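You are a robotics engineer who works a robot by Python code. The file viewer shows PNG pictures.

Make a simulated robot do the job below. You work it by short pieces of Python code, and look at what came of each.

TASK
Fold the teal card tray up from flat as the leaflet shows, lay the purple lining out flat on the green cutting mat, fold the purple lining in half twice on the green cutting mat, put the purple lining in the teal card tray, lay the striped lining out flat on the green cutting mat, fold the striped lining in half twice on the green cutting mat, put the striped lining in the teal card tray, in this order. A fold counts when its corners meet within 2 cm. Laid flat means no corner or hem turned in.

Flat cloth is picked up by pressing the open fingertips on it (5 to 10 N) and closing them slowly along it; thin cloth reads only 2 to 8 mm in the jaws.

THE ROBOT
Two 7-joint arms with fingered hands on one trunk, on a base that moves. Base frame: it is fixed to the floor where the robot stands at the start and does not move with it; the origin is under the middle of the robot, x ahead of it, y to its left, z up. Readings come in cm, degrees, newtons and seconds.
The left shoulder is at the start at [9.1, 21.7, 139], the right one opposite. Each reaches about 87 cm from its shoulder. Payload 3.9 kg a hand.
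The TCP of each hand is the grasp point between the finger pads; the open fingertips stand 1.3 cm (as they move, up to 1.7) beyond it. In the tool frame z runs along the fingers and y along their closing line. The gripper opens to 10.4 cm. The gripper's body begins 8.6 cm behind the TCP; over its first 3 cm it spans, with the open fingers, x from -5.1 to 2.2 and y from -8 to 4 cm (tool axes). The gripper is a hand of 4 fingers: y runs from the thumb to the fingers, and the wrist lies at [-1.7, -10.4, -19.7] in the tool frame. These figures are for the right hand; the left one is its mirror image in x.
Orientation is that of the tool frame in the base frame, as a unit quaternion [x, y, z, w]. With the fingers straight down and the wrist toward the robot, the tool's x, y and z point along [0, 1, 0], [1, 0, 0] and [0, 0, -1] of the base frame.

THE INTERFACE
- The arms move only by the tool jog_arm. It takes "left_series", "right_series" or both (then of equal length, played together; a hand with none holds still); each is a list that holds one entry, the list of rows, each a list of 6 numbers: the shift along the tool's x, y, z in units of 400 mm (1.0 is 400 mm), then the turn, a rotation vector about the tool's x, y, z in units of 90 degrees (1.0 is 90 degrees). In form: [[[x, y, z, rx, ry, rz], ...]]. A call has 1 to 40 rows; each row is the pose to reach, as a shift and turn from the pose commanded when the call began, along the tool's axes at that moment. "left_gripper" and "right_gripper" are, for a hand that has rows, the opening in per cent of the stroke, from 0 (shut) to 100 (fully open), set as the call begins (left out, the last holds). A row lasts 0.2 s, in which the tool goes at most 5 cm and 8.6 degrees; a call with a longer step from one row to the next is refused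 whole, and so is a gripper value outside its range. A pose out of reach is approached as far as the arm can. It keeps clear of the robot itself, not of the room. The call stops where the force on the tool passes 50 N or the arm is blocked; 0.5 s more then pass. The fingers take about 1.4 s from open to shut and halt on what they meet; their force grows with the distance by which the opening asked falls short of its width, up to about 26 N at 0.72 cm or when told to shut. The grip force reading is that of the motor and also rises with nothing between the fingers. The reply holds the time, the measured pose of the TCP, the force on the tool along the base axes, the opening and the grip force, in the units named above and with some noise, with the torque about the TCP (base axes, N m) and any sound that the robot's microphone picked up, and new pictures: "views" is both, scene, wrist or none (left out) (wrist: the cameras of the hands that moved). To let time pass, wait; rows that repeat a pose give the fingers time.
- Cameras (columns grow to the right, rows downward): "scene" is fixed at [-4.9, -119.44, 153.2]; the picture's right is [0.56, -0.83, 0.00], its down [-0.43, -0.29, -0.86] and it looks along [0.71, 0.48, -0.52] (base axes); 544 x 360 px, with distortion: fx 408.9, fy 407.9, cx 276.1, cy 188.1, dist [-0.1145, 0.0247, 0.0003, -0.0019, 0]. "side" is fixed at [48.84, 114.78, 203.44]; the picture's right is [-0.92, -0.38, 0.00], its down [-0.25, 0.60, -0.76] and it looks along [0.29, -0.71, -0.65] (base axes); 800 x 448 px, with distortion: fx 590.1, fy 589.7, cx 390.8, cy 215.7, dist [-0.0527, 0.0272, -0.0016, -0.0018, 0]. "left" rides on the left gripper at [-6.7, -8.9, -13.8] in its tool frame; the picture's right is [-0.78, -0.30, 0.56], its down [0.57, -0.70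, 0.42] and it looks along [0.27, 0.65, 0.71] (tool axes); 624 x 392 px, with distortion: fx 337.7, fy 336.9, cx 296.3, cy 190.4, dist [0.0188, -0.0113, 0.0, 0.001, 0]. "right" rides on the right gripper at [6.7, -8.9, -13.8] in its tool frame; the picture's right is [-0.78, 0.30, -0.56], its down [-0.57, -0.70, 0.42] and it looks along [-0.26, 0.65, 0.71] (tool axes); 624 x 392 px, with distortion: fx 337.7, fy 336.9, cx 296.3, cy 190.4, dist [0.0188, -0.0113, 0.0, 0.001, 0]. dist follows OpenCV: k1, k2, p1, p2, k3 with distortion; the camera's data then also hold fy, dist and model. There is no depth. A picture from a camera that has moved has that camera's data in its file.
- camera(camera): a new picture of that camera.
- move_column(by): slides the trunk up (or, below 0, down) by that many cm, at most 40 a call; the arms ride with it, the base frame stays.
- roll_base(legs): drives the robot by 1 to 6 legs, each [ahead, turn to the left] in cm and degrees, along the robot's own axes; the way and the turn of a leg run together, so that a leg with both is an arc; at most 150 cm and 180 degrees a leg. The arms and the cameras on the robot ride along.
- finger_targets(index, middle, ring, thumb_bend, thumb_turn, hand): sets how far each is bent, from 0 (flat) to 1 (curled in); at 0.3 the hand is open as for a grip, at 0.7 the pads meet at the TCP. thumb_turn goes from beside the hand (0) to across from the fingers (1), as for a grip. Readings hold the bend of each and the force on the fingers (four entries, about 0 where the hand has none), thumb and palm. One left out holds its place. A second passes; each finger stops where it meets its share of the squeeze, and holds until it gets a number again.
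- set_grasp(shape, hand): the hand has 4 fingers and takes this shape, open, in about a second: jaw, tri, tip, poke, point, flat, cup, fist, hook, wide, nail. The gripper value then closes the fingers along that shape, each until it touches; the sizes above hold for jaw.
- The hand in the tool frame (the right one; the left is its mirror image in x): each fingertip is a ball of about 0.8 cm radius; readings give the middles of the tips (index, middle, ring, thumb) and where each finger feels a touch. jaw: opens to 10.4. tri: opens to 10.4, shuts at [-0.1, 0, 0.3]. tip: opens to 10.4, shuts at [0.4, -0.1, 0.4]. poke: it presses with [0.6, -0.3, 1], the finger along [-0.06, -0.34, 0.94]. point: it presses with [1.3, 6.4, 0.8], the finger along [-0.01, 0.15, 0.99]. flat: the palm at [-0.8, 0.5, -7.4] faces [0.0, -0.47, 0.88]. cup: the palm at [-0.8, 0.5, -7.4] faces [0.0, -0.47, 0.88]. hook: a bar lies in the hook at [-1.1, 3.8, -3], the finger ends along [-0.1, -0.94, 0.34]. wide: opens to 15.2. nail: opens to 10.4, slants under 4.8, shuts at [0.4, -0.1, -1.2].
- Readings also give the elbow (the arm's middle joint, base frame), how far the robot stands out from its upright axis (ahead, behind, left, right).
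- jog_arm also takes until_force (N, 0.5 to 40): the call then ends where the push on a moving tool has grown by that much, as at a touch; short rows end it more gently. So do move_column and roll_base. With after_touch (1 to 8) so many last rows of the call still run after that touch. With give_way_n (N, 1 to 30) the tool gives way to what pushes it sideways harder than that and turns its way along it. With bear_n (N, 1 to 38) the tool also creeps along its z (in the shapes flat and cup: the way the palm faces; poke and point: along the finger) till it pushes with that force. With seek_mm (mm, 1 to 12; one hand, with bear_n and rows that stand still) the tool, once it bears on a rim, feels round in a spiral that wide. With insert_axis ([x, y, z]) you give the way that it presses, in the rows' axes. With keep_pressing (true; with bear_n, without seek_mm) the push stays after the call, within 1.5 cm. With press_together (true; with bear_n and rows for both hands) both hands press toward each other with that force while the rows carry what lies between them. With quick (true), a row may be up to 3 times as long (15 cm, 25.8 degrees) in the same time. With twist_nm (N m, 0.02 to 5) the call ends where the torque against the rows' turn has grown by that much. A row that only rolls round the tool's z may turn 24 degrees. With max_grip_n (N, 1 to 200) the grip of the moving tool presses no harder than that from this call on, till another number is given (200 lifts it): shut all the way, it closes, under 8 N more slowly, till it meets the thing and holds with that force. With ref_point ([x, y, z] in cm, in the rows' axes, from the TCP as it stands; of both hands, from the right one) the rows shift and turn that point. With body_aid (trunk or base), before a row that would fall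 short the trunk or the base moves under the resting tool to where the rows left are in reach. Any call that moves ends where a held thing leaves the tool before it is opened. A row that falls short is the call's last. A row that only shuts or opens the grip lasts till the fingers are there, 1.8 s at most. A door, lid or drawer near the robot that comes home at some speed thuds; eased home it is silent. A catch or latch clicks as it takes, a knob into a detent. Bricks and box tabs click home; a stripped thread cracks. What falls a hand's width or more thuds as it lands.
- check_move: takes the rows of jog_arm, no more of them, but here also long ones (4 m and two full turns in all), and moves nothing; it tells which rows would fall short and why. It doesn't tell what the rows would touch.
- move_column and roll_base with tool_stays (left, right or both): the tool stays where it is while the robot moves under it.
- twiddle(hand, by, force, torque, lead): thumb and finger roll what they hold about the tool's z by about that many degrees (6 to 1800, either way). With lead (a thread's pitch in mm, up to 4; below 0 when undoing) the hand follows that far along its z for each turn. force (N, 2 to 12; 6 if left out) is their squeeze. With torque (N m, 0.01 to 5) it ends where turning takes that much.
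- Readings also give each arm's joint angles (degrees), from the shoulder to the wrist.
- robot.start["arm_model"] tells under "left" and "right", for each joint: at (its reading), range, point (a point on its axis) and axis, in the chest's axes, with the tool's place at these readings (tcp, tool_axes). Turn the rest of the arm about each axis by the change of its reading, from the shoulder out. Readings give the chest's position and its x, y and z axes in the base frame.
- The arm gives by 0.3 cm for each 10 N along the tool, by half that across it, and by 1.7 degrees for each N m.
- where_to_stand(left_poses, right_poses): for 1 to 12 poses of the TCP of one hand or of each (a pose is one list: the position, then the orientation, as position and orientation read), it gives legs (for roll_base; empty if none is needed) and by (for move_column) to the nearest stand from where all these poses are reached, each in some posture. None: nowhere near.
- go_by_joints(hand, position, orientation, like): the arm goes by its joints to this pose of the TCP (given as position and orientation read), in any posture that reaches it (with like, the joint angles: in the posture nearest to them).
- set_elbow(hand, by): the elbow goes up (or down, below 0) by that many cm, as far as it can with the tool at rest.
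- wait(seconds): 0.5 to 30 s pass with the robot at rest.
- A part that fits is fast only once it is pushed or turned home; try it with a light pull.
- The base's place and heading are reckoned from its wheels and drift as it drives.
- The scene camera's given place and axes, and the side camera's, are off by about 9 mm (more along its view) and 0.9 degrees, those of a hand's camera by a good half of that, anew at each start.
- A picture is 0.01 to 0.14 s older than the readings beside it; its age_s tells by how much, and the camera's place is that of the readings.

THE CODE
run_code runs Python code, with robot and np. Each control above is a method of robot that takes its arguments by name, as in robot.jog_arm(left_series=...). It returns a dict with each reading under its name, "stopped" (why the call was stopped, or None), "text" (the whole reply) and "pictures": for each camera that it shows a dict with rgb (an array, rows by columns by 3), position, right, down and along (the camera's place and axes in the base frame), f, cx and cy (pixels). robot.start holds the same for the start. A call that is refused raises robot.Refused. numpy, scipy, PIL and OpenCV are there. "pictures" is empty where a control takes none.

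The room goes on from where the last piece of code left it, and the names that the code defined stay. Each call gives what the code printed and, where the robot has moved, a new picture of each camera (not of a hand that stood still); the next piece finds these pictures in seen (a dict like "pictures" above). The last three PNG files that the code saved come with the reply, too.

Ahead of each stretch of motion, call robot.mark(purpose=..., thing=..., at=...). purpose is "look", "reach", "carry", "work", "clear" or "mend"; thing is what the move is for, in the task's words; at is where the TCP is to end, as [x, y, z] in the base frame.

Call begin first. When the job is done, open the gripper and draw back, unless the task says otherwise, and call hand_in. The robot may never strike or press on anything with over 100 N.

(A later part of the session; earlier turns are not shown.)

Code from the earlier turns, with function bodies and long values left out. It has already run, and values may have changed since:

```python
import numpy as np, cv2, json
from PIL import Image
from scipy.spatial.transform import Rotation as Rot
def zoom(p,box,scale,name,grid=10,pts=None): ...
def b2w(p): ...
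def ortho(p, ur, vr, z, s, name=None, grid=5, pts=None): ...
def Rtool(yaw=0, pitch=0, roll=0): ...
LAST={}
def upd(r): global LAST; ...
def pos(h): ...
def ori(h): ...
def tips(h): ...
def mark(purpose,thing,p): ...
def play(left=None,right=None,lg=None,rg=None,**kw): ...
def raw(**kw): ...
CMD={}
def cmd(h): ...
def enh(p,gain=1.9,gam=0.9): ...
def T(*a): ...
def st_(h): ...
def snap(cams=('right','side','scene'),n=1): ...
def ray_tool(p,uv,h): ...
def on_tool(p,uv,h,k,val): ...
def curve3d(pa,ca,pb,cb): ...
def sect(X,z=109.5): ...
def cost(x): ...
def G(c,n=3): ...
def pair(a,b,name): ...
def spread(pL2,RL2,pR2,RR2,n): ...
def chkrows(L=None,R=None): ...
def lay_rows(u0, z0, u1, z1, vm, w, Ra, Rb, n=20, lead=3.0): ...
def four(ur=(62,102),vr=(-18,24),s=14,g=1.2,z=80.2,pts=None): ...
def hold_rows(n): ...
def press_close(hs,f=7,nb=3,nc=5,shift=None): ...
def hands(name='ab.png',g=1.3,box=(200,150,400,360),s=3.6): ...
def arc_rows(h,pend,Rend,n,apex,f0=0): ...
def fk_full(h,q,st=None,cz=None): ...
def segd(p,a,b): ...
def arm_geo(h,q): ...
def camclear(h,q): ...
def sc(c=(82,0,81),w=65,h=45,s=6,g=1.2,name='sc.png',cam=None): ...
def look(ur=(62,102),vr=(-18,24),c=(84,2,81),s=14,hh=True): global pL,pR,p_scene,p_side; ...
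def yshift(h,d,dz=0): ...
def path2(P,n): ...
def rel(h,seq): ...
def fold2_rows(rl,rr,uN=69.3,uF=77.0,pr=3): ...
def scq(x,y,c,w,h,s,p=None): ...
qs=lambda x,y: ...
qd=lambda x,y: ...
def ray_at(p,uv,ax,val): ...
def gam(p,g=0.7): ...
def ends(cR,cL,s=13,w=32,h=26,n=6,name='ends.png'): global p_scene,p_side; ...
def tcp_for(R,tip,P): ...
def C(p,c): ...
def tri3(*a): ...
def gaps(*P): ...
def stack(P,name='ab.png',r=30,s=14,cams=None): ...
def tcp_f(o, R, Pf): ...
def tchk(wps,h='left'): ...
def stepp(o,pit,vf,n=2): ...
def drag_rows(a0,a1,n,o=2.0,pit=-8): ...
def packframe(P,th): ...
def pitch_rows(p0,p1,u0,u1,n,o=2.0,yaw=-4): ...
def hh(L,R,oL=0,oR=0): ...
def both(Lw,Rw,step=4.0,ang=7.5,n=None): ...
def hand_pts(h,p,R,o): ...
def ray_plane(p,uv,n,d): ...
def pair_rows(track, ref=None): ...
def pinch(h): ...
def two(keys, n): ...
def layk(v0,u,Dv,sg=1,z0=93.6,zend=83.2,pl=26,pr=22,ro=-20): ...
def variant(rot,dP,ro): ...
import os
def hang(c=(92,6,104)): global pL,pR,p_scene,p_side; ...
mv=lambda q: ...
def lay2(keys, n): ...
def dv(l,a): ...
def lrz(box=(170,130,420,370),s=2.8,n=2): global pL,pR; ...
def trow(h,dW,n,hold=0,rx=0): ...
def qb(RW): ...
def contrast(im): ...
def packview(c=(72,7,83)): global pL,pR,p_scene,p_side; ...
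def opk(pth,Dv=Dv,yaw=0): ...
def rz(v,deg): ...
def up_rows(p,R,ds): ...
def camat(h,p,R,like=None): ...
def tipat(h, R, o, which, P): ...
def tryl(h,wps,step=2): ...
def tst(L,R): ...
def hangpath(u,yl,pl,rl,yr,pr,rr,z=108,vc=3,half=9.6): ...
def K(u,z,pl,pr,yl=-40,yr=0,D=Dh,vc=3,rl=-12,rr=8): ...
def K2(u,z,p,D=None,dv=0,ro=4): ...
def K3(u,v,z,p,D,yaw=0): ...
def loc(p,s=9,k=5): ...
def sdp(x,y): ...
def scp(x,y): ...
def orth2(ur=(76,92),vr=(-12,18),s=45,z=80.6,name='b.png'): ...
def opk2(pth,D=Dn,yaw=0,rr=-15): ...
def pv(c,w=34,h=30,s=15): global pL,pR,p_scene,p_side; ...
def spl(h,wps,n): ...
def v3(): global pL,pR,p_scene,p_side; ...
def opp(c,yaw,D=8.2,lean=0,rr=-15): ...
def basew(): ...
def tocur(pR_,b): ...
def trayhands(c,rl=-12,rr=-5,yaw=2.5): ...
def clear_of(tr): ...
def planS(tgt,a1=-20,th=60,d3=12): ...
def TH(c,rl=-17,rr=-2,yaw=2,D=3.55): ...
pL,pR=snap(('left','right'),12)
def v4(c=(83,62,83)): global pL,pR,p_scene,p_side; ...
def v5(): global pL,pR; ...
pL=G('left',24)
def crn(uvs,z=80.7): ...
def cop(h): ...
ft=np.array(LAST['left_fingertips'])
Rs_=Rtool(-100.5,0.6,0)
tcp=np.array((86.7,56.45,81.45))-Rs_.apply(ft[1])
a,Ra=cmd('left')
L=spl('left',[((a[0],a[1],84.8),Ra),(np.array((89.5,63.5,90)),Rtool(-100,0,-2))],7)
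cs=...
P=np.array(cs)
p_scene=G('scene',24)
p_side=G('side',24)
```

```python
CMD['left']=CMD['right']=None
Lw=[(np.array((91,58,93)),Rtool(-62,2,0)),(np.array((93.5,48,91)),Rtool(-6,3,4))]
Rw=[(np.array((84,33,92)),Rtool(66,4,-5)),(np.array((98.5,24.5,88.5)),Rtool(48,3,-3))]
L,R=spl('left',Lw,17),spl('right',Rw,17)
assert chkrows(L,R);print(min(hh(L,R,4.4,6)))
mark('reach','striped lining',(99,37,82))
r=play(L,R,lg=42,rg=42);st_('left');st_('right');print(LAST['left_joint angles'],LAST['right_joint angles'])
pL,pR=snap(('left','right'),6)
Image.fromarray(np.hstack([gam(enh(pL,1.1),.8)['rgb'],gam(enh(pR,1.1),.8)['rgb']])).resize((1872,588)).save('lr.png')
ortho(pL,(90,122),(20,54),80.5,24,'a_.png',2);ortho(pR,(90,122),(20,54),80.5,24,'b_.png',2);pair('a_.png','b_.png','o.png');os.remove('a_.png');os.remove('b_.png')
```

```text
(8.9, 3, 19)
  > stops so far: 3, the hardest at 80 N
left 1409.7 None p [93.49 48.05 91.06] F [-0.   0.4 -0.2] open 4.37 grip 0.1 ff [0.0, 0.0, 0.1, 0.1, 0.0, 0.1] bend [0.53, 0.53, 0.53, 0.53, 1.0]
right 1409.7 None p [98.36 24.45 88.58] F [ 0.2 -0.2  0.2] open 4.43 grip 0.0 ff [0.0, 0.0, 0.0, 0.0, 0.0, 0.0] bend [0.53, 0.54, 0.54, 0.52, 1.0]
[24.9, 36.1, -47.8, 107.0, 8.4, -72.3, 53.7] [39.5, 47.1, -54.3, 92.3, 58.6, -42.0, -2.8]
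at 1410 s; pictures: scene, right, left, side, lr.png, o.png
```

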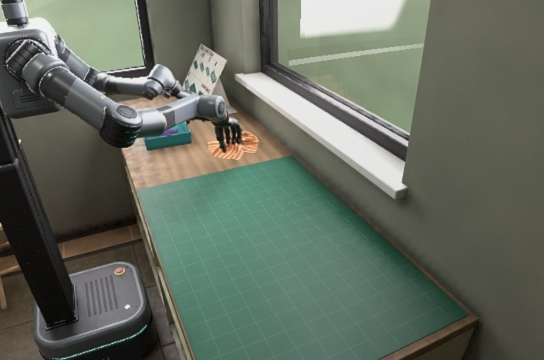

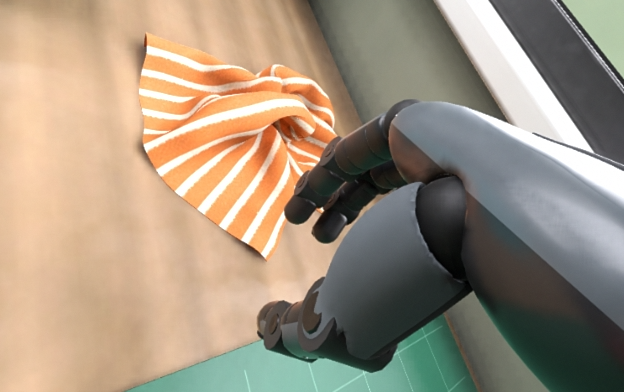

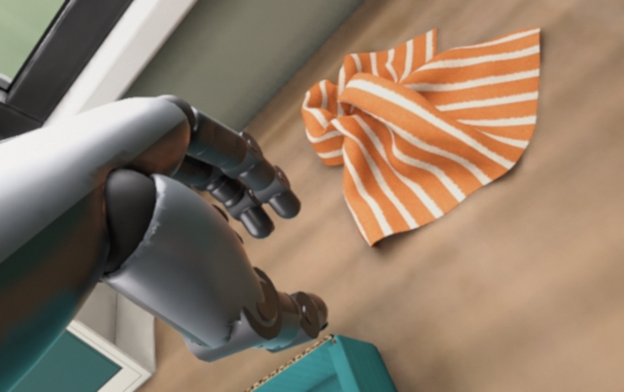

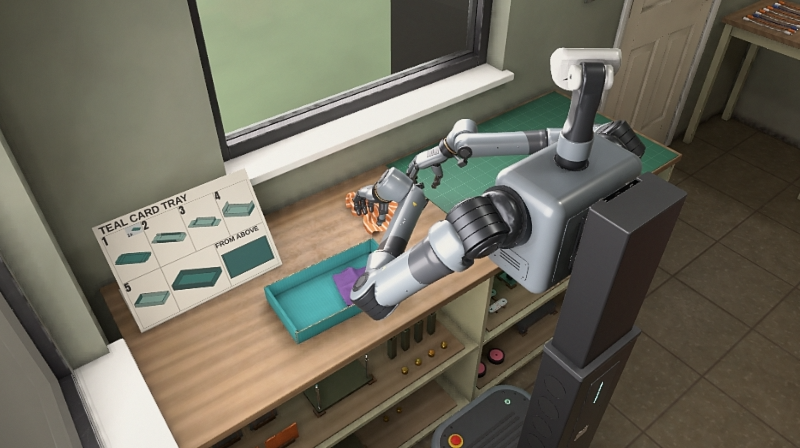

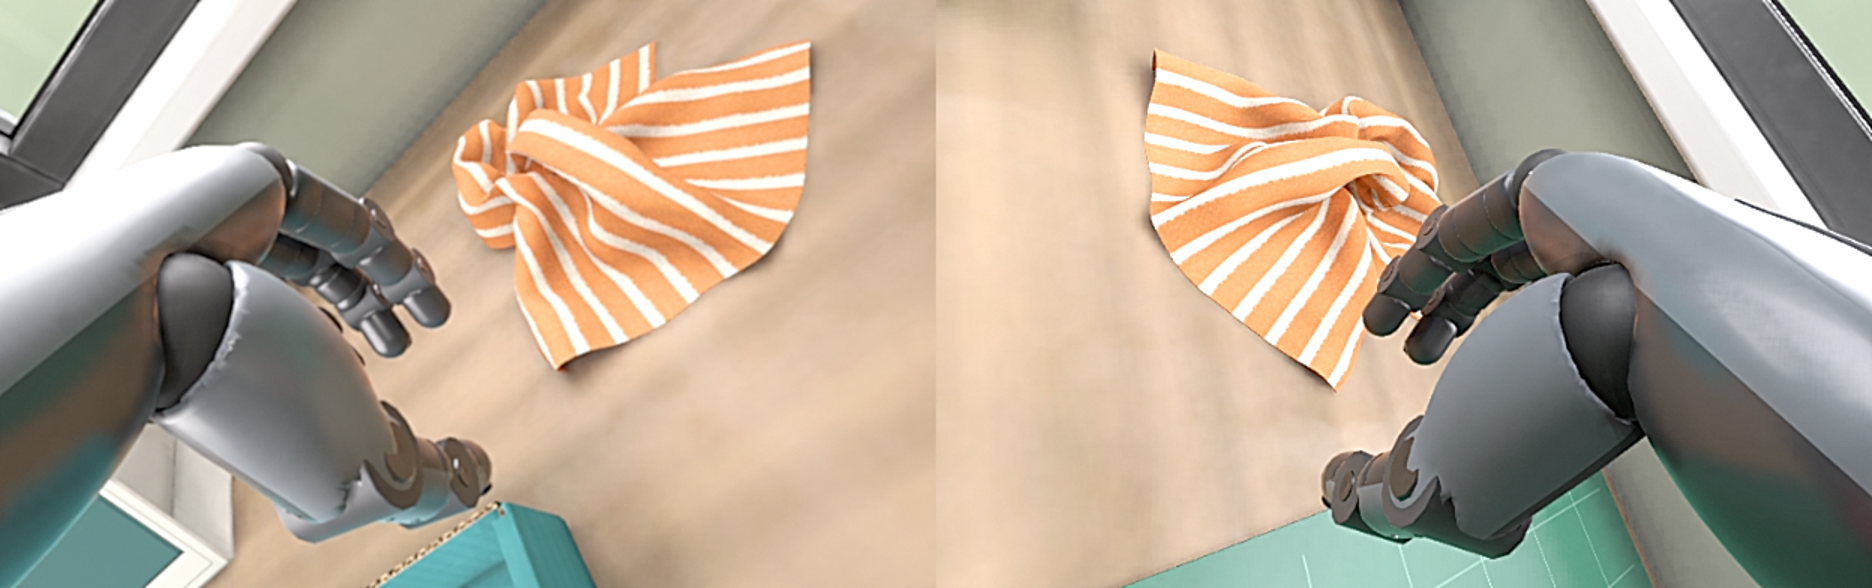

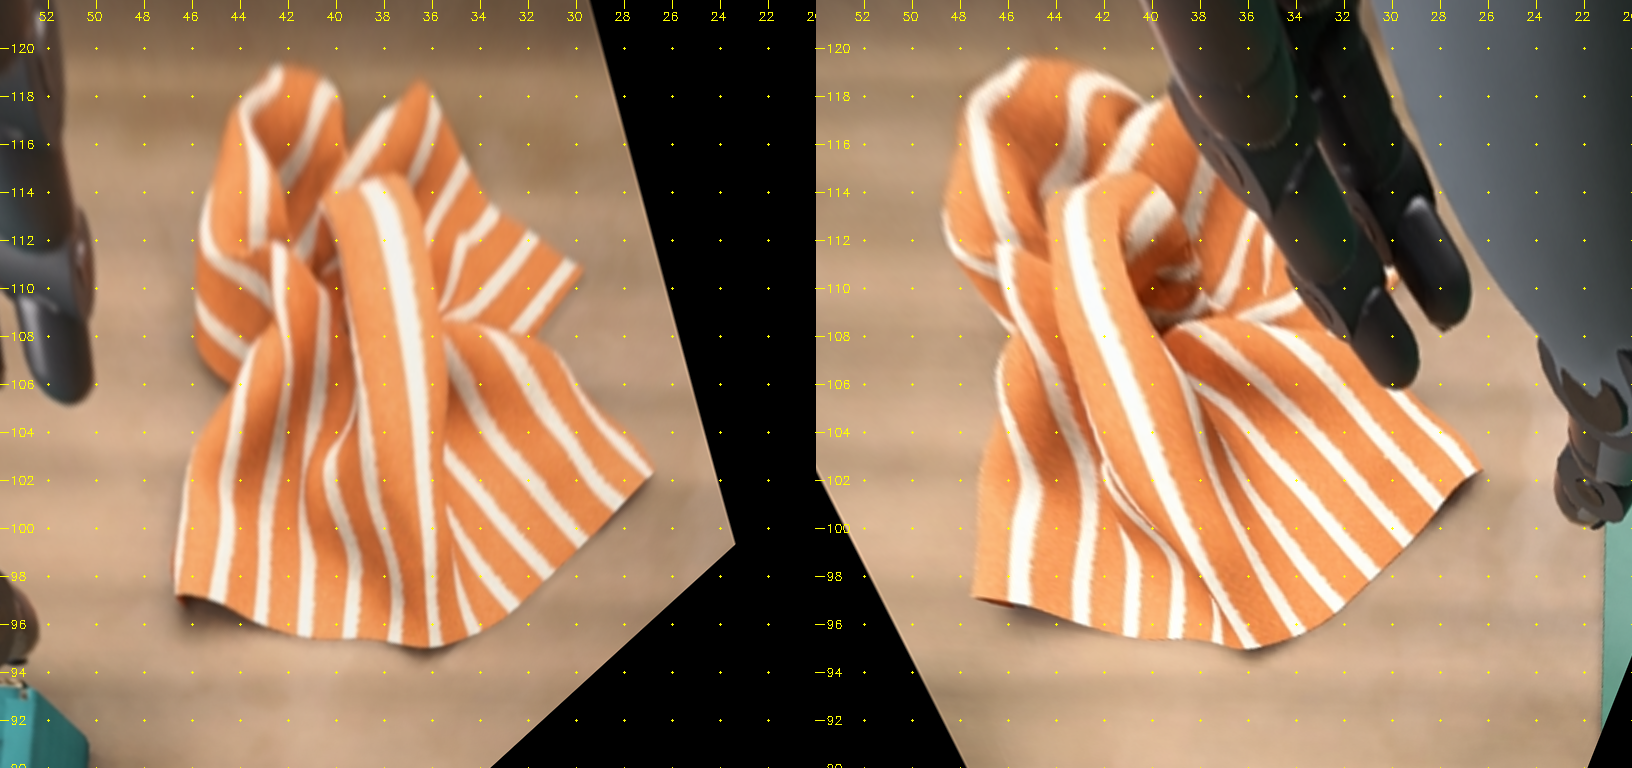

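```python
pL,pR=snap(('left','right'),12)
zoom(gam(enh(pL,1.2),.65),(335,195,425,265),10,'a_.png',10);zoom(gam(enh(pR,1.2),.65),(125,20,215,90),10,'b_.png',10);pair('a_.png','b_.png','hb.png');os.remove('a_.png');os.remove('b_.png')
print('A',T((pL,(540,28.5)),(pR,(267,260))),'B',T((pL,(371,245)),(pR,(147,33))))
print('tray corner',ray_at(pL,(338,335),2,84.9),ray_at(pL,(376,346),2,80))
```

```text
A (array([102.9,  26.4,  79.8]), array([[-1.1, -0.9],
       [-1.3,  0.5]])) B (array([96.8, 46.4, 81.3]), array([[-0.4, -0.4],
       [-0.5,  0.1]]))
tray corner [91.3 50.4 84.9] [91.2 50.5 80. ]
at 1410 s; pictures: hb.png
```

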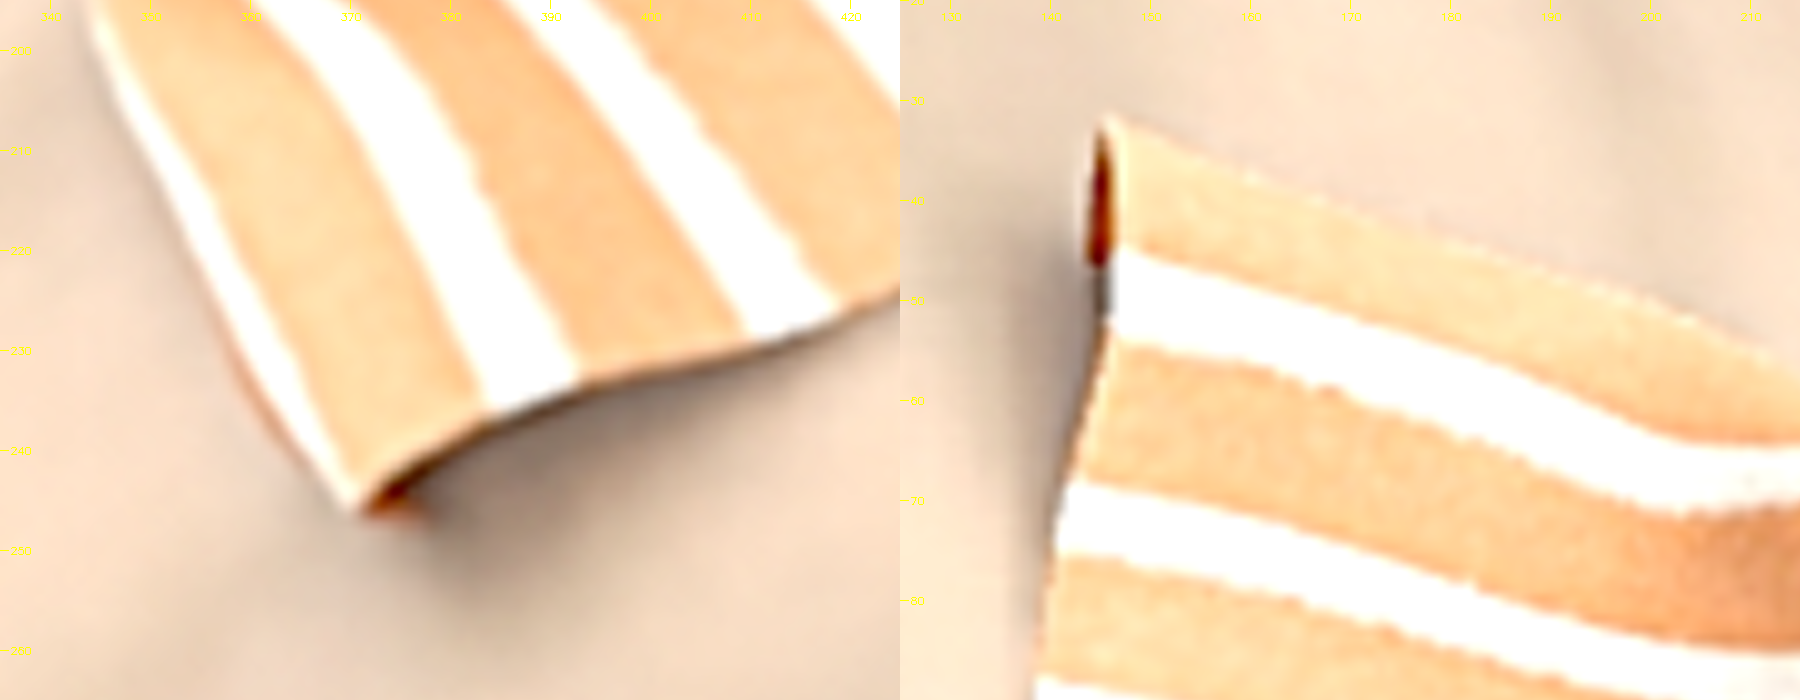

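```python
RL=Rtool(-3,0.8,3);RR=Rtool(52,0.6,-2);oL,oR=40,35
tl=lambda P:(tipat('left',RL,oL,'thumb',P),RL);tr_=lambda P:(tipat('right',RR,oR,'thumb',P),RR)
Lw=[tl((97.6,44.8,85)),tl((97.7,44.3,82.0)),tl((97.7,43.6,81.25))]
Rw=[tr_((101.6,28.0,84)),tr_((102.05,28.5,82.2)),tr_((102.05,28.55,81.25))]
L,R=spl('left',Lw,11),spl('right',Rw,11)
assert chkrows(L,R);print(min(hh(L,R,4.2,3.7)))
mark('reach','striped lining',(Lw[-1][0]+Rw[-1][0])/2)
r=play(L,R,lg=oL,rg=oR);st_('left');st_('right')
r=raw(left_series=[[[0]*6]*2+trow('left',(0,-1.3,0),3)[0]],right_series=hold_rows(5),bear_n=5);CMD['left']=CMD['right']=None;st_('left');st_('right');print(tips('left'),tips('right'),cop('left'),cop('right'))
def lr(g=1.1,gm=.75):
    global pL,pR,p_scene,p_side
    pL,pR,p_scene,p_side=snap(('left','right','scene','side'),4)
    Image.fromarray(np.hstack([gam(enh(pL,g),gm)['rgb'],gam(enh(pR,g),gm)['rgb']])).resize((1872,588)).save('lr.png')
lr()
```

```text
(2.7, 38, 38)
  > stops so far: 3, the hardest at 80 N
left 1412.4 None p [100.57  43.62  81.39] F [-0.4  0.  -0.1] open 4.25 grip 0.1 ff [0.1, 0.1, 0.1, 0.1, 0.1, 0.0] bend [0.54, 0.54, 0.54, 0.53, 1.0]
right 1412.4 None p [103.75  30.78  81.36] F [0.8 0.5 2.5] open 3.7 grip 0.0 ff [0.1, 0.0, 0.0, 0.1, 0.1, 0.0] bend [0.56, 0.56, 0.56, 0.56, 1.0]
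  > stops so far: 3, the hardest at 80 N
left 1413.9 None p [100.56  42.34  81.37] F [0.8 2.6 6.4] open 4.17 grip 0.1 ff [0.0, 0.0, 0.0, 0.0, 5.0, 0.1] bend [0.54, 0.54, 0.54, 0.54, 1.0]
right 1413.9 None p [103.73  30.96  81.37] F [-0.4  0.7  5.2] open 3.68 grip 0.0 ff [0.0, 0.1, 0.0, 0.0, 0.0, 0.0] bend [0.56, 0.56, 0.56, 0.56, 1.0]
[[103.26015027  41.36925418  81.01883267]
 [103.54083737  43.26747874  81.06420081]
 [103.61655086  45.34994352  81.6078072 ]
 [ 97.60727814  42.60729264  81.05880125]] [[104.59406727  33.61289841  80.94482691]
 [106.19075475  32.35220691  81.13807813]
 [107.84550652  31.09522555  81.51330399]
 [102.0938948   28.75220254  80.93166334]] (array([0.8, 2.6, 6.4]), array([-3.1,  0.4])) (array([-0.4,  0.7,  5.2]), array([-2.7, -2.2]))
at 1414 s; pictures: scene, right, left, side, lr.png
```

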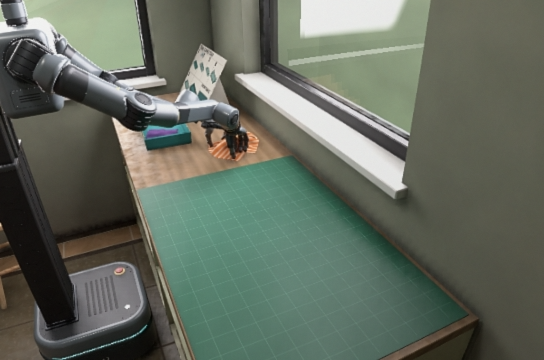

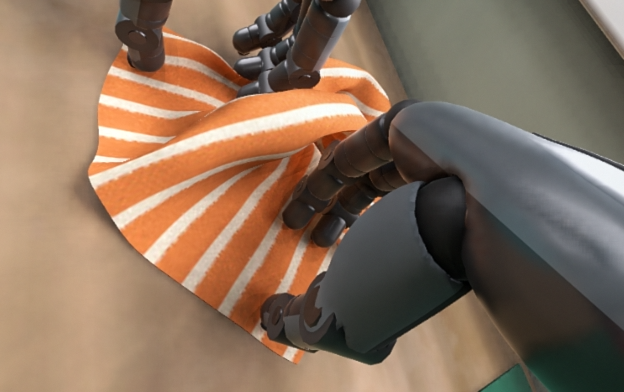

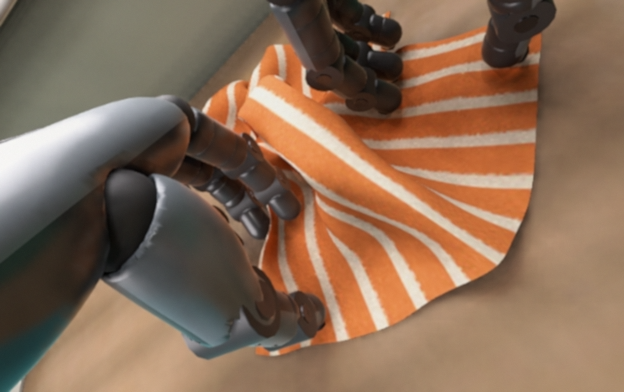

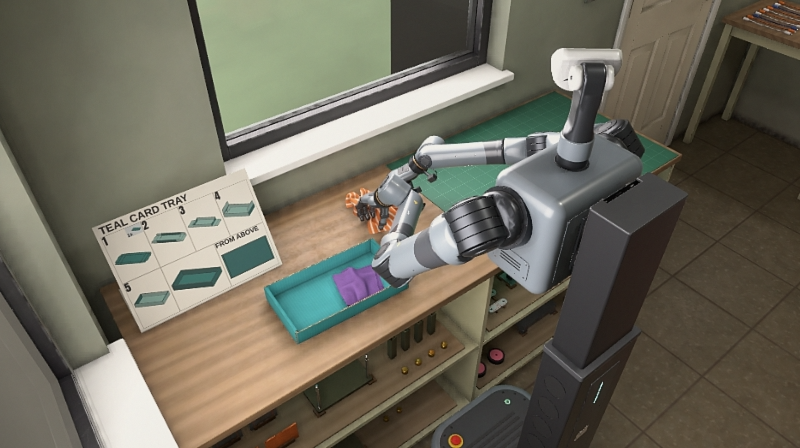

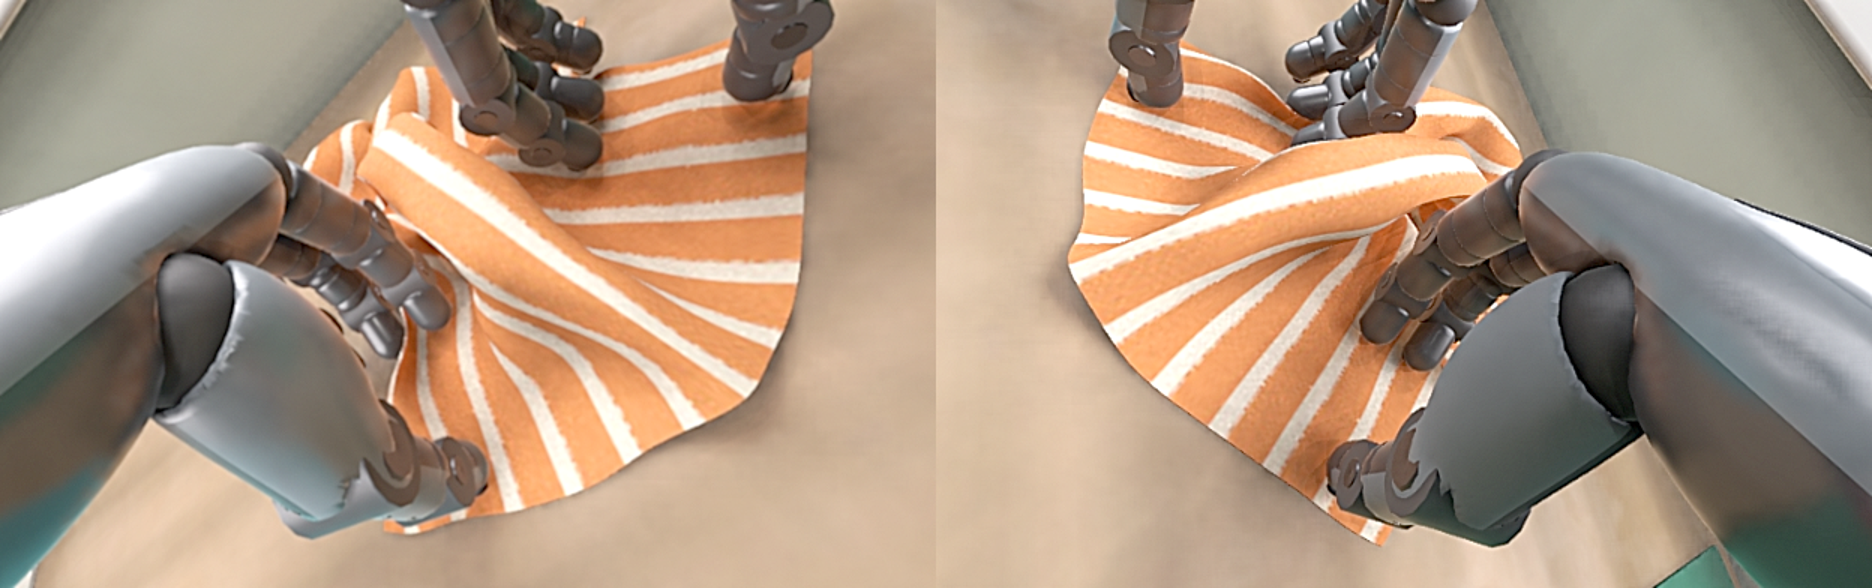

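```python
r=raw(left_series=trow('left',(0,0,0),2,1,rx=1.4),right_series=trow('right',(0,0,0),2,1,rx=1.3),bear_n=7);CMD['left']=CMD['right']=None
cl,cr=cop('left'),cop('right');print(cl,cr)
yl=cl[1]@ori('left').apply((0,1,0))[:2];yr=cr[1]@ori('right').apply((0,1,0))[:2];print(yl,yr)
if abs(yl)<2.6 and abs(yr)<2.4:
    r=raw(left_series=hold_rows(8),right_series=hold_rows(8),left_gripper=0.,right_gripper=0.,bear_n=7);CMD['left']=CMD['right']=None;st_('left');st_('right')
lr()
```

```text
> stops so far: 3, the hardest at 80 N
(array([-0.1,  1.7,  7.4]), array([ 2.7, -0.6])) (array([-0.1,  0.6,  6.5]), array([-0.7,  0.9]))
2.7287222891957708 0.2754021163079401
at 1415 s; pictures: scene, side, lr.png
```

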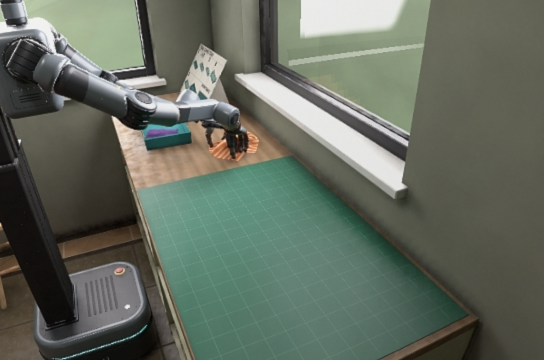

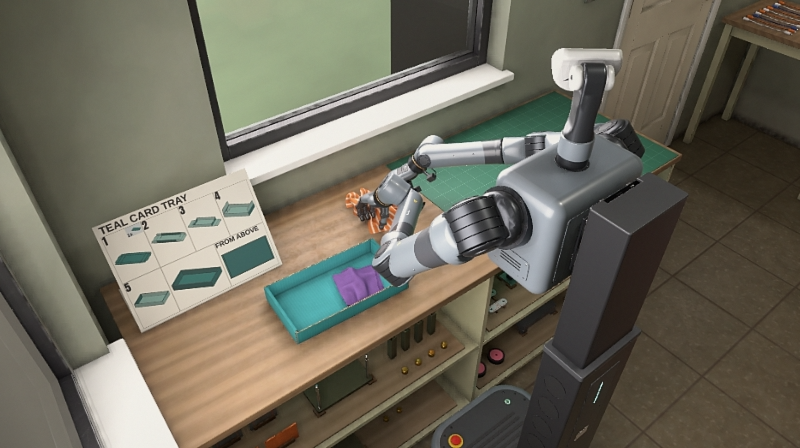

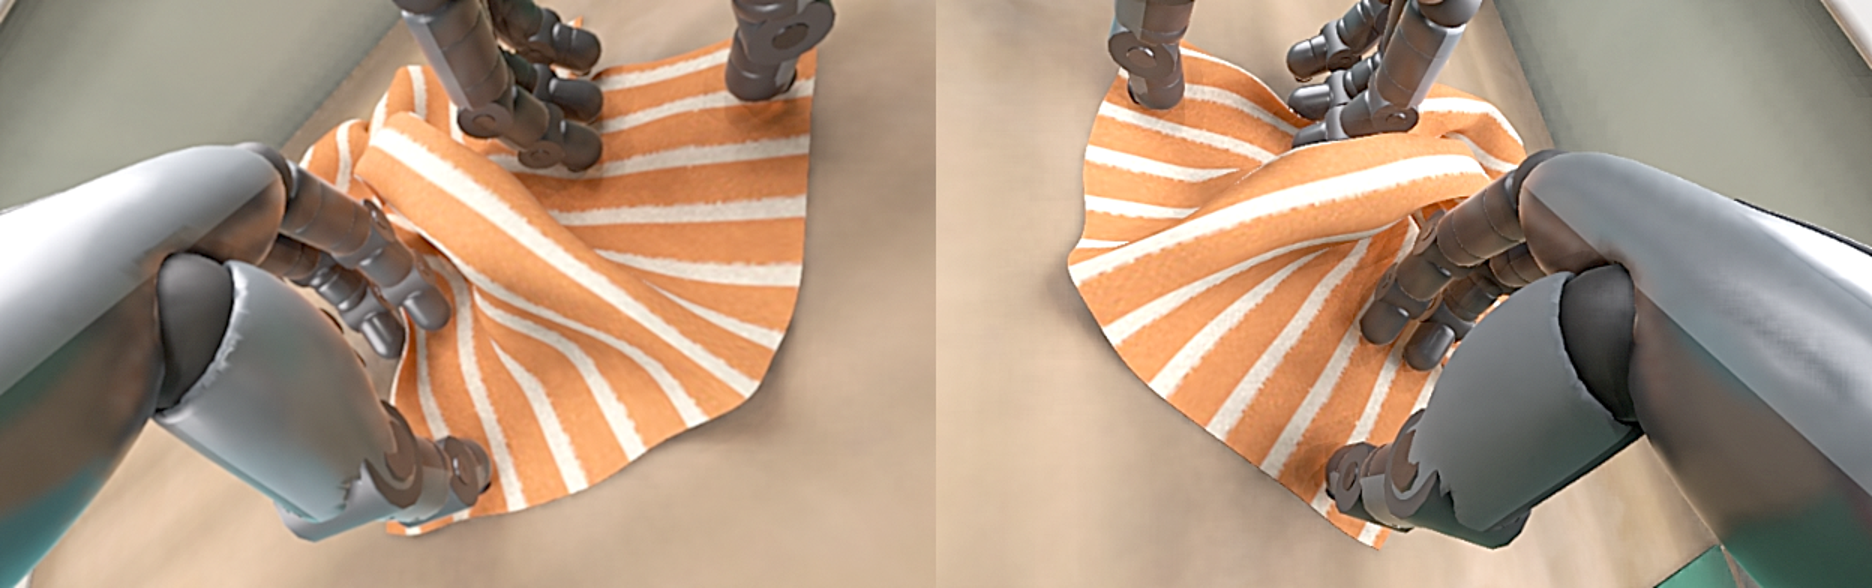

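```python
r=raw(left_series=trow('left',(0,0,0),1,7,rx=-1.0),right_series=trow('right',(0,0,0),4,4,rx=-0.5),left_gripper=0.,right_gripper=0.,bear_n=7);CMD['left']=CMD['right']=None;st_('left');st_('right');lr()
```

```text
> stops so far: 3, the hardest at 80 N
left 1417.3 None p [100.51  42.12  81.45] F [-2.2 -0.7  6.6] open 0.0 grip 25.5 ff [0.0, 0.0, 0.1, 0.0, 5.0, 0.0] bend [0.7, 0.71, 0.71, 0.7, 1.0]
right 1417.3 None p [103.57  30.83  81.38] F [-0.4  0.1  6.7] open 0.02 grip 26.4 ff [0.1, 0.0, 0.0, 0.0, 0.1, 0.1] bend [0.68, 0.71, 0.72, 0.7, 1.0]
at 1418 s; pictures: scene, right, left, side, lr.png
```

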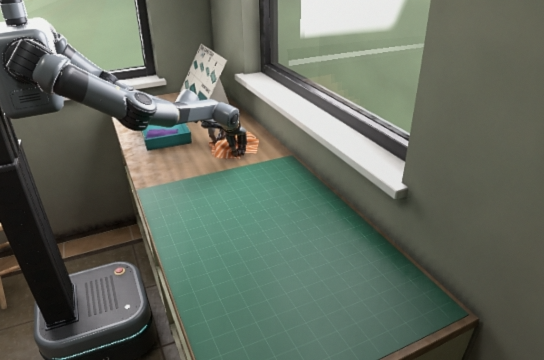

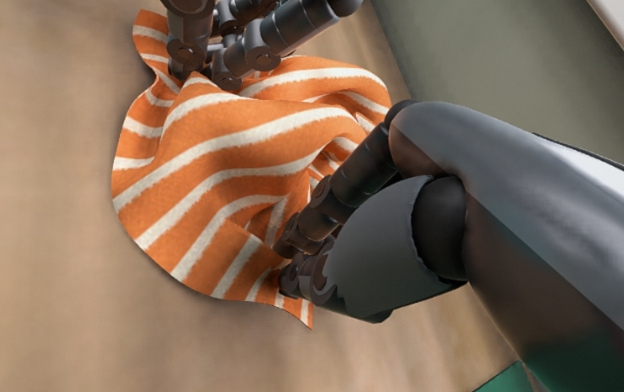

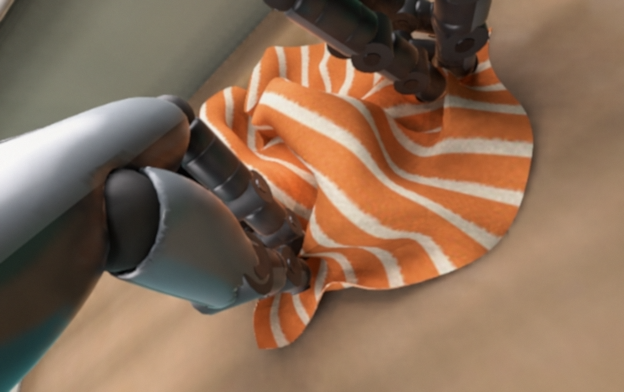

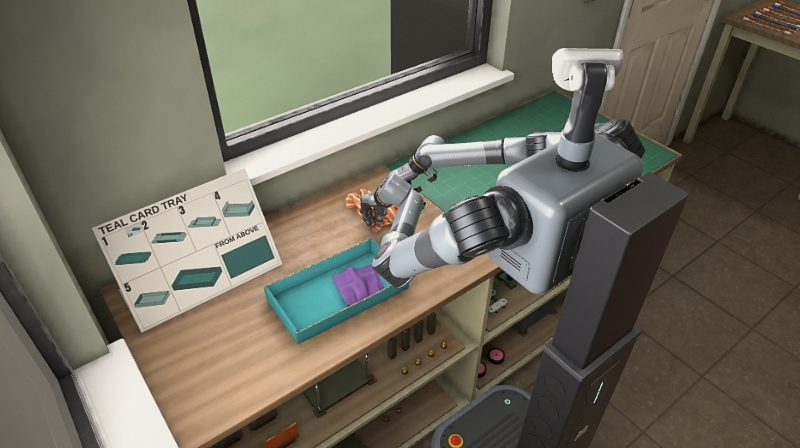

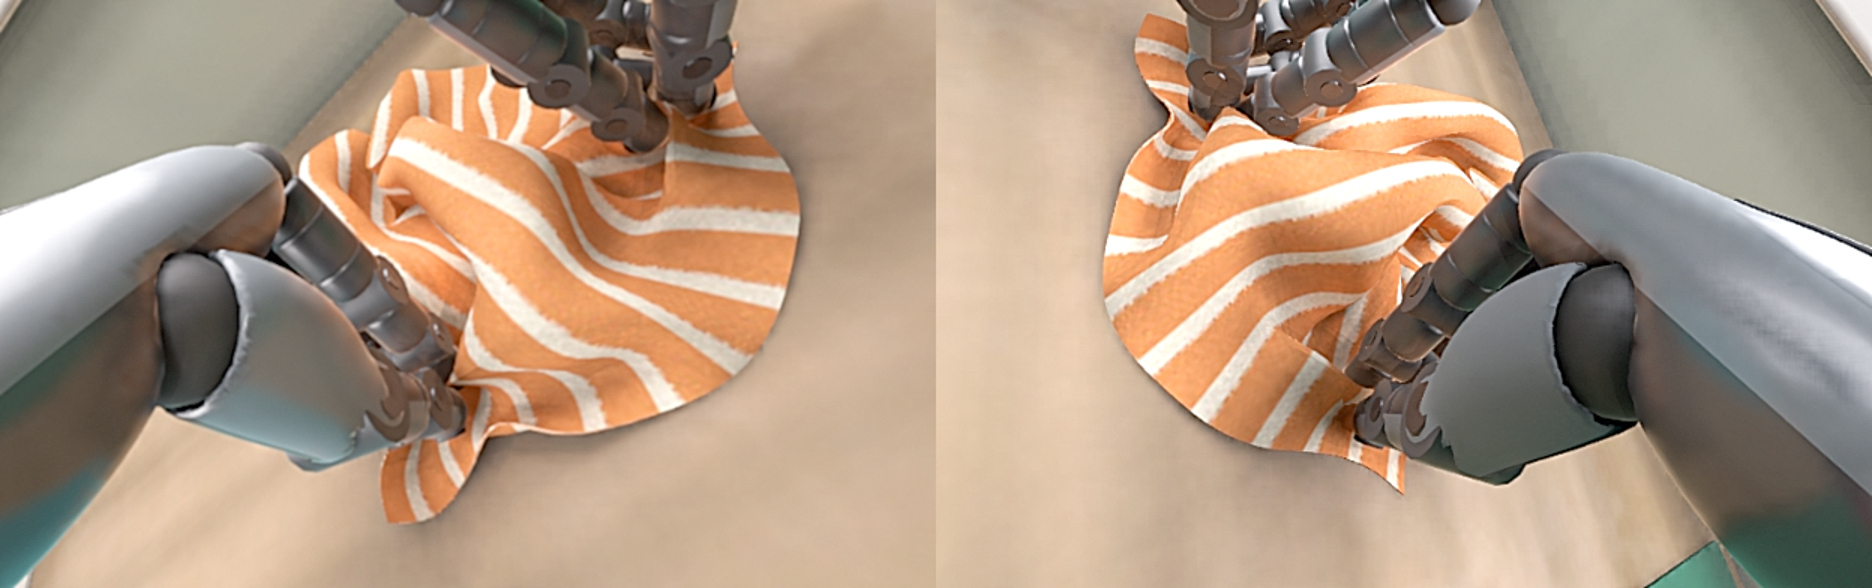

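```python
def KS(u,v,z,p,D=18.0,yaw=0,toe=6,ro=4):
    d=Rot.from_euler('z',yaw,degrees=True).apply((0,D,0))
    return ((u,v,z),d,Rtool(yaw-toe,p,-ro),Rtool(yaw+toe,p,ro))
keys=[((102,36.6,85),np.array((-3,12.3,0)),Rtool(-3,1,1),Rtool(48,1,-1)),((100,36.5,95),np.array((-2,16,0)),Rtool(-5,3,-3),Rtool(25,3,3)),KS(95,36.5,104,5,17.6),KS(91,36.5,109.5,6,17.9)]
L,R=lay2(keys,22);tst(L,R);print([x[0] for x in hh(L,R)])
```

```text
22 [] (1.3, 38, 38) 17.9
[1.3, 1.6, 1.9, 2.2, 2.4, 2.6, 2.8, 3.1, 3.3, 3.6, 3.4, 3.2, 3.0, 2.8, 2.6, 2.4, 2.4, 2.5, 2.5, 2.6, 2.6, 2.7]
at 1418 s; pictures: scene, side
```

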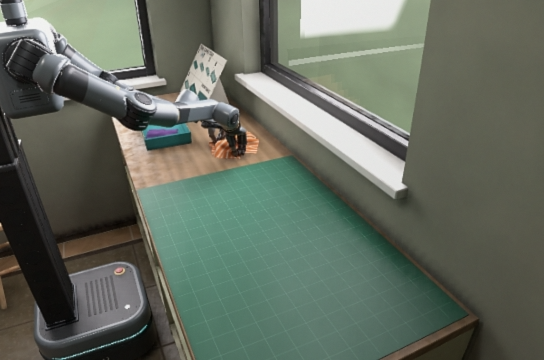

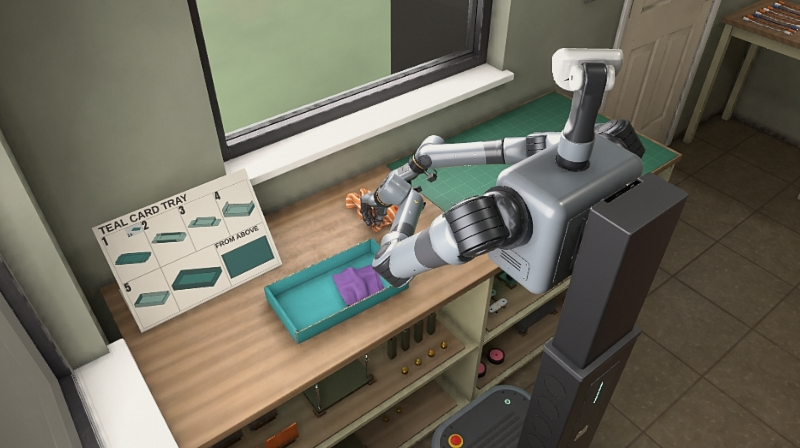

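```python
mark('carry','striped lining',(91,36.5,109.5))
r=play(L,R);print(r['stopped']);st_('left');st_('right')
if r['stopped'] and 'held thing' in r['stopped']:
    CMD['left']=CMD['right']=None;L,R=lay2(keys,22);r=play(L,R);print(r['stopped']);st_('left');st_('right')
lr();sc((91,36,97),w=50,h=50,s=8,g=1.2)
```

```text
> stops so far: 3, the hardest at 80 N
None
left 1423.0 None p [ 90.98  45.16 109.16] F [ 1.  -8.3 -0.5] open 0.0 grip 25.5 ff [0.1, 0.0, 0.0, 0.0, 0.1, 0.1] bend [0.71, 0.7, 0.72, 0.7, 1.0]
right 1423.0 None p [ 91.11  27.86 109.41] F [-0.2  8.8 -0.1] open 0.02 grip 25.9 ff [0.1, 0.0, 0.1, 0.1, 0.0, 0.0] bend [0.69, 0.7, 0.72, 0.7, 1.0]
at 1424 s; pictures: scene, right, left, side, lr.png, sc.png
```

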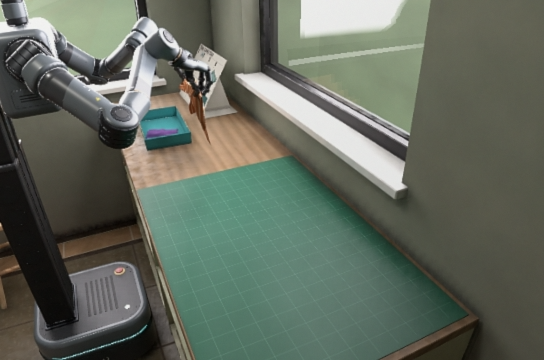

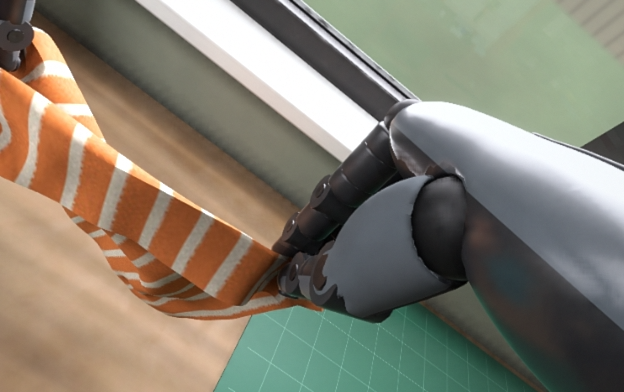

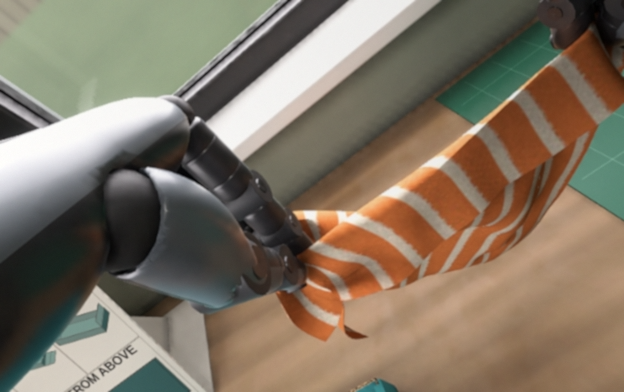

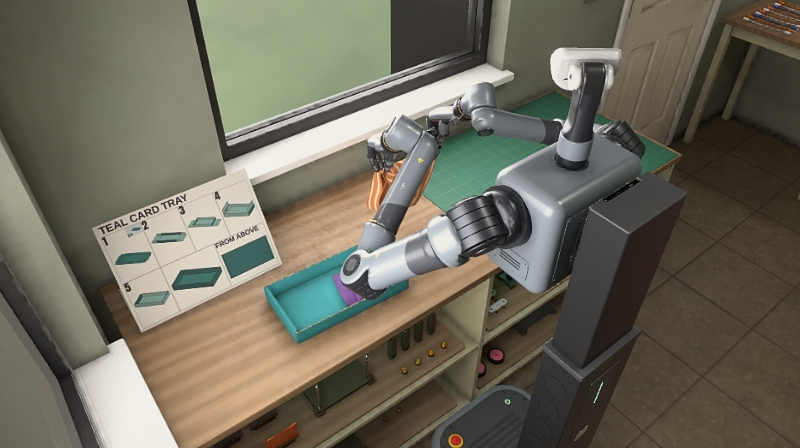

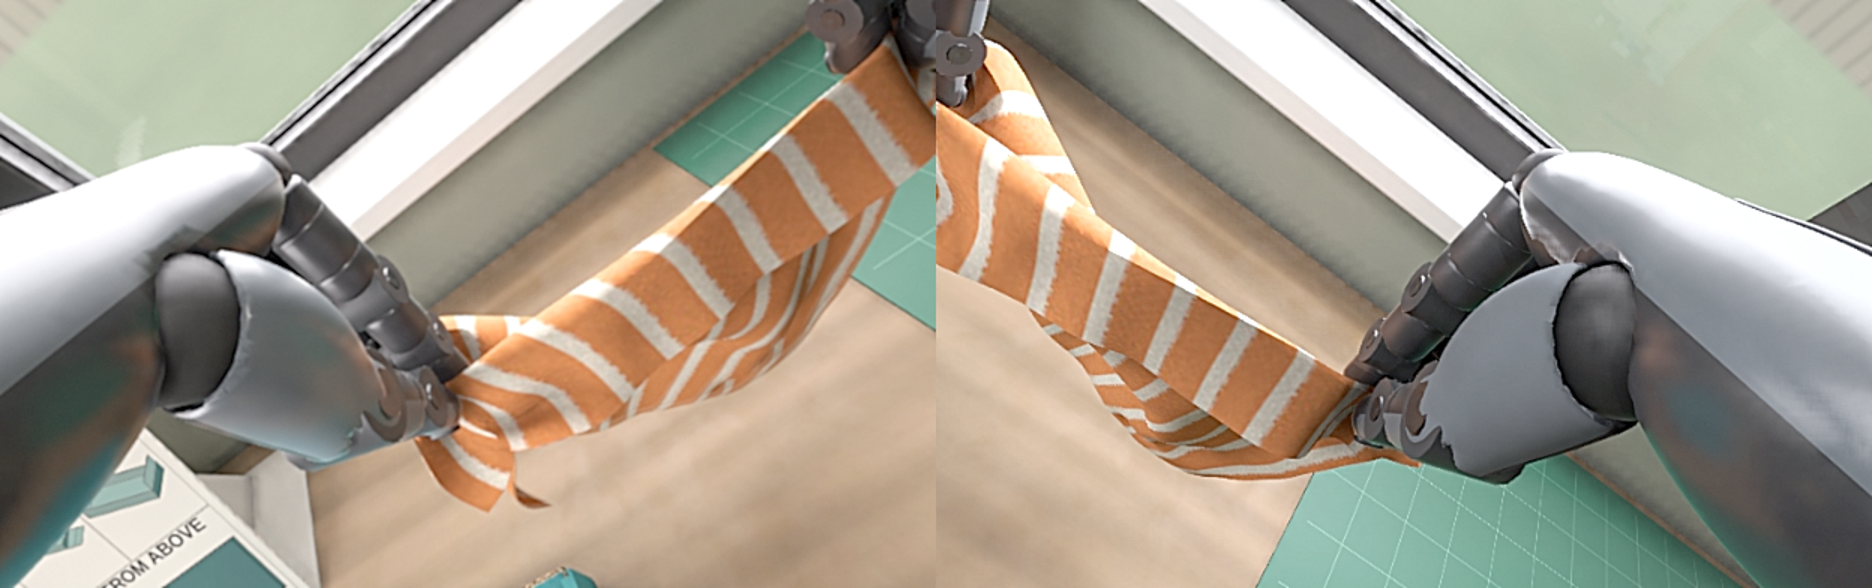

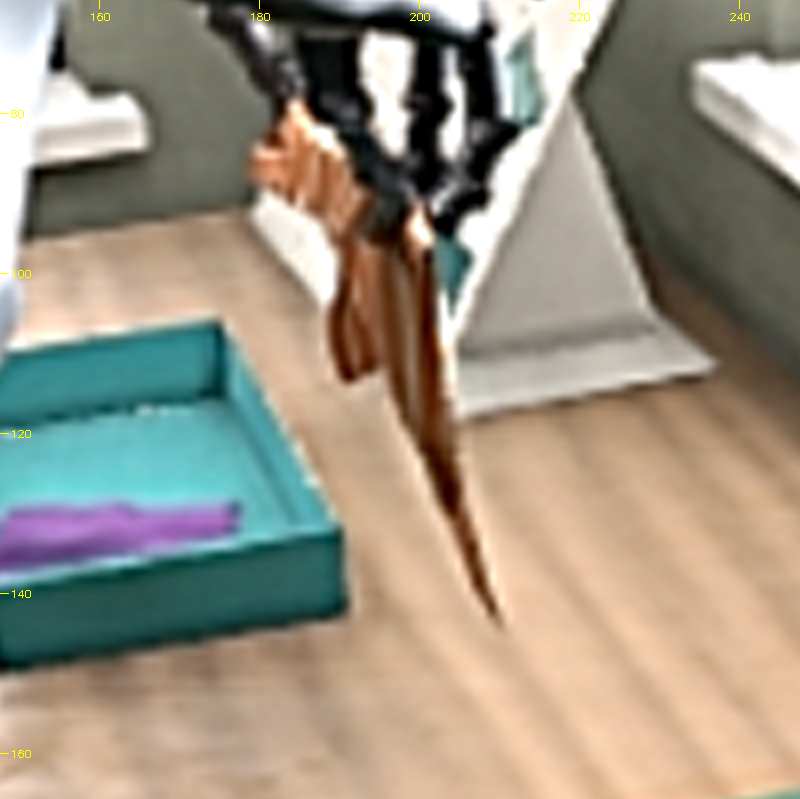

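```python
print(pos('left'),pos('right'),basew())
print(cmd('left')[0],cmd('right')[0])
snap(['scene','side','left','right'],1) if False else None
lr()
```

```text
[ 90.98165842  45.157735   109.16      ] [ 91.10501713  27.85656213 109.41      ] [35.9504392  37.90033801 -0.6       ]
[ 90.96475265  45.28392171 109.18592196] [ 91.1071967   27.72397176 109.42384267]
at 1424 s; pictures: lr.png
```

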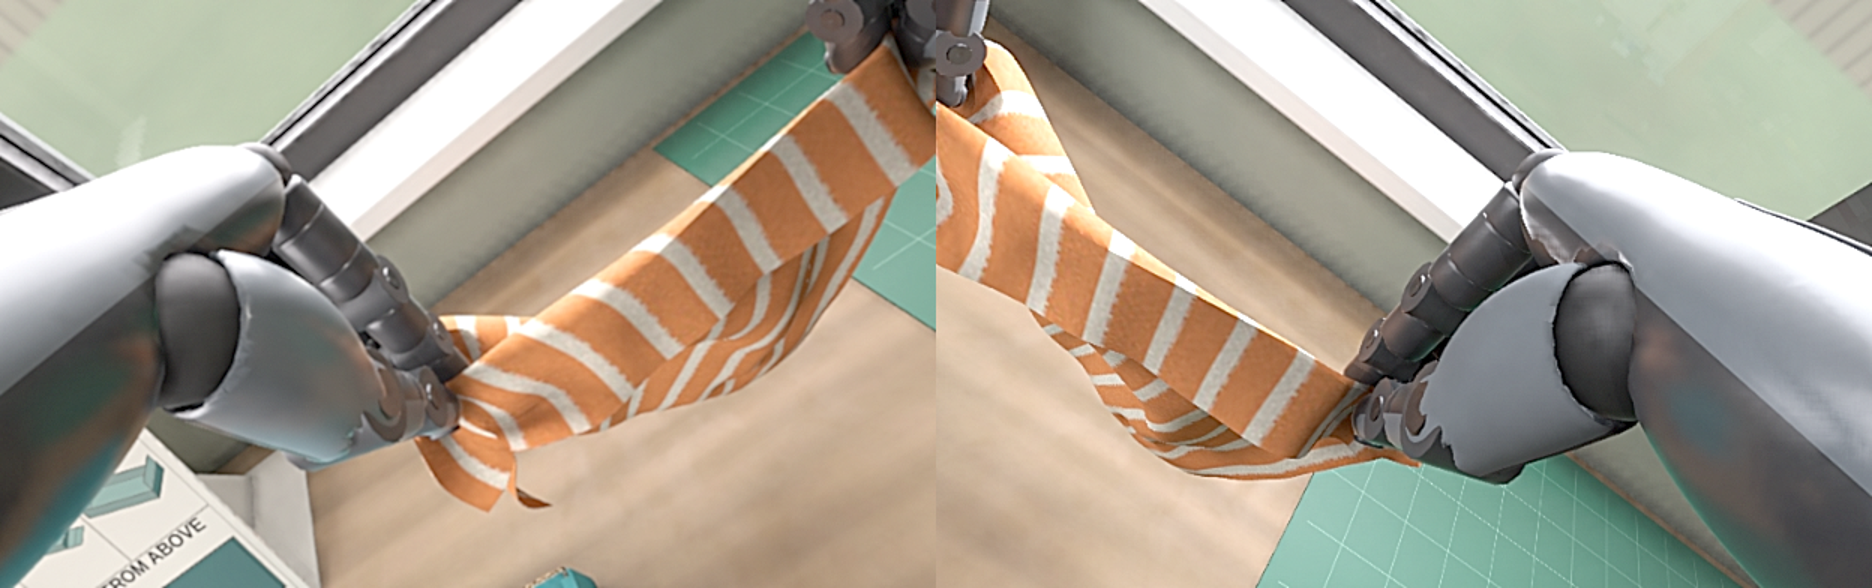

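```python
print(b2w(np.array(LAST['left_contact_force'])),b2w(np.array(LAST['right_contact_force'])))
from PIL import Image
Image.fromarray(p_side['rgb']).resize((1600,896),Image.LANCZOS).save('a.png')
Image.fromarray(p_scene['rgb']).resize((1632,1080),Image.LANCZOS).save('b.png')
```

```text
[ 1.00663299 -8.31665137 -0.5       ] [-0.22799671  8.76801103 -0.1       ]
at 1424 s; pictures: a.png, b.png
```

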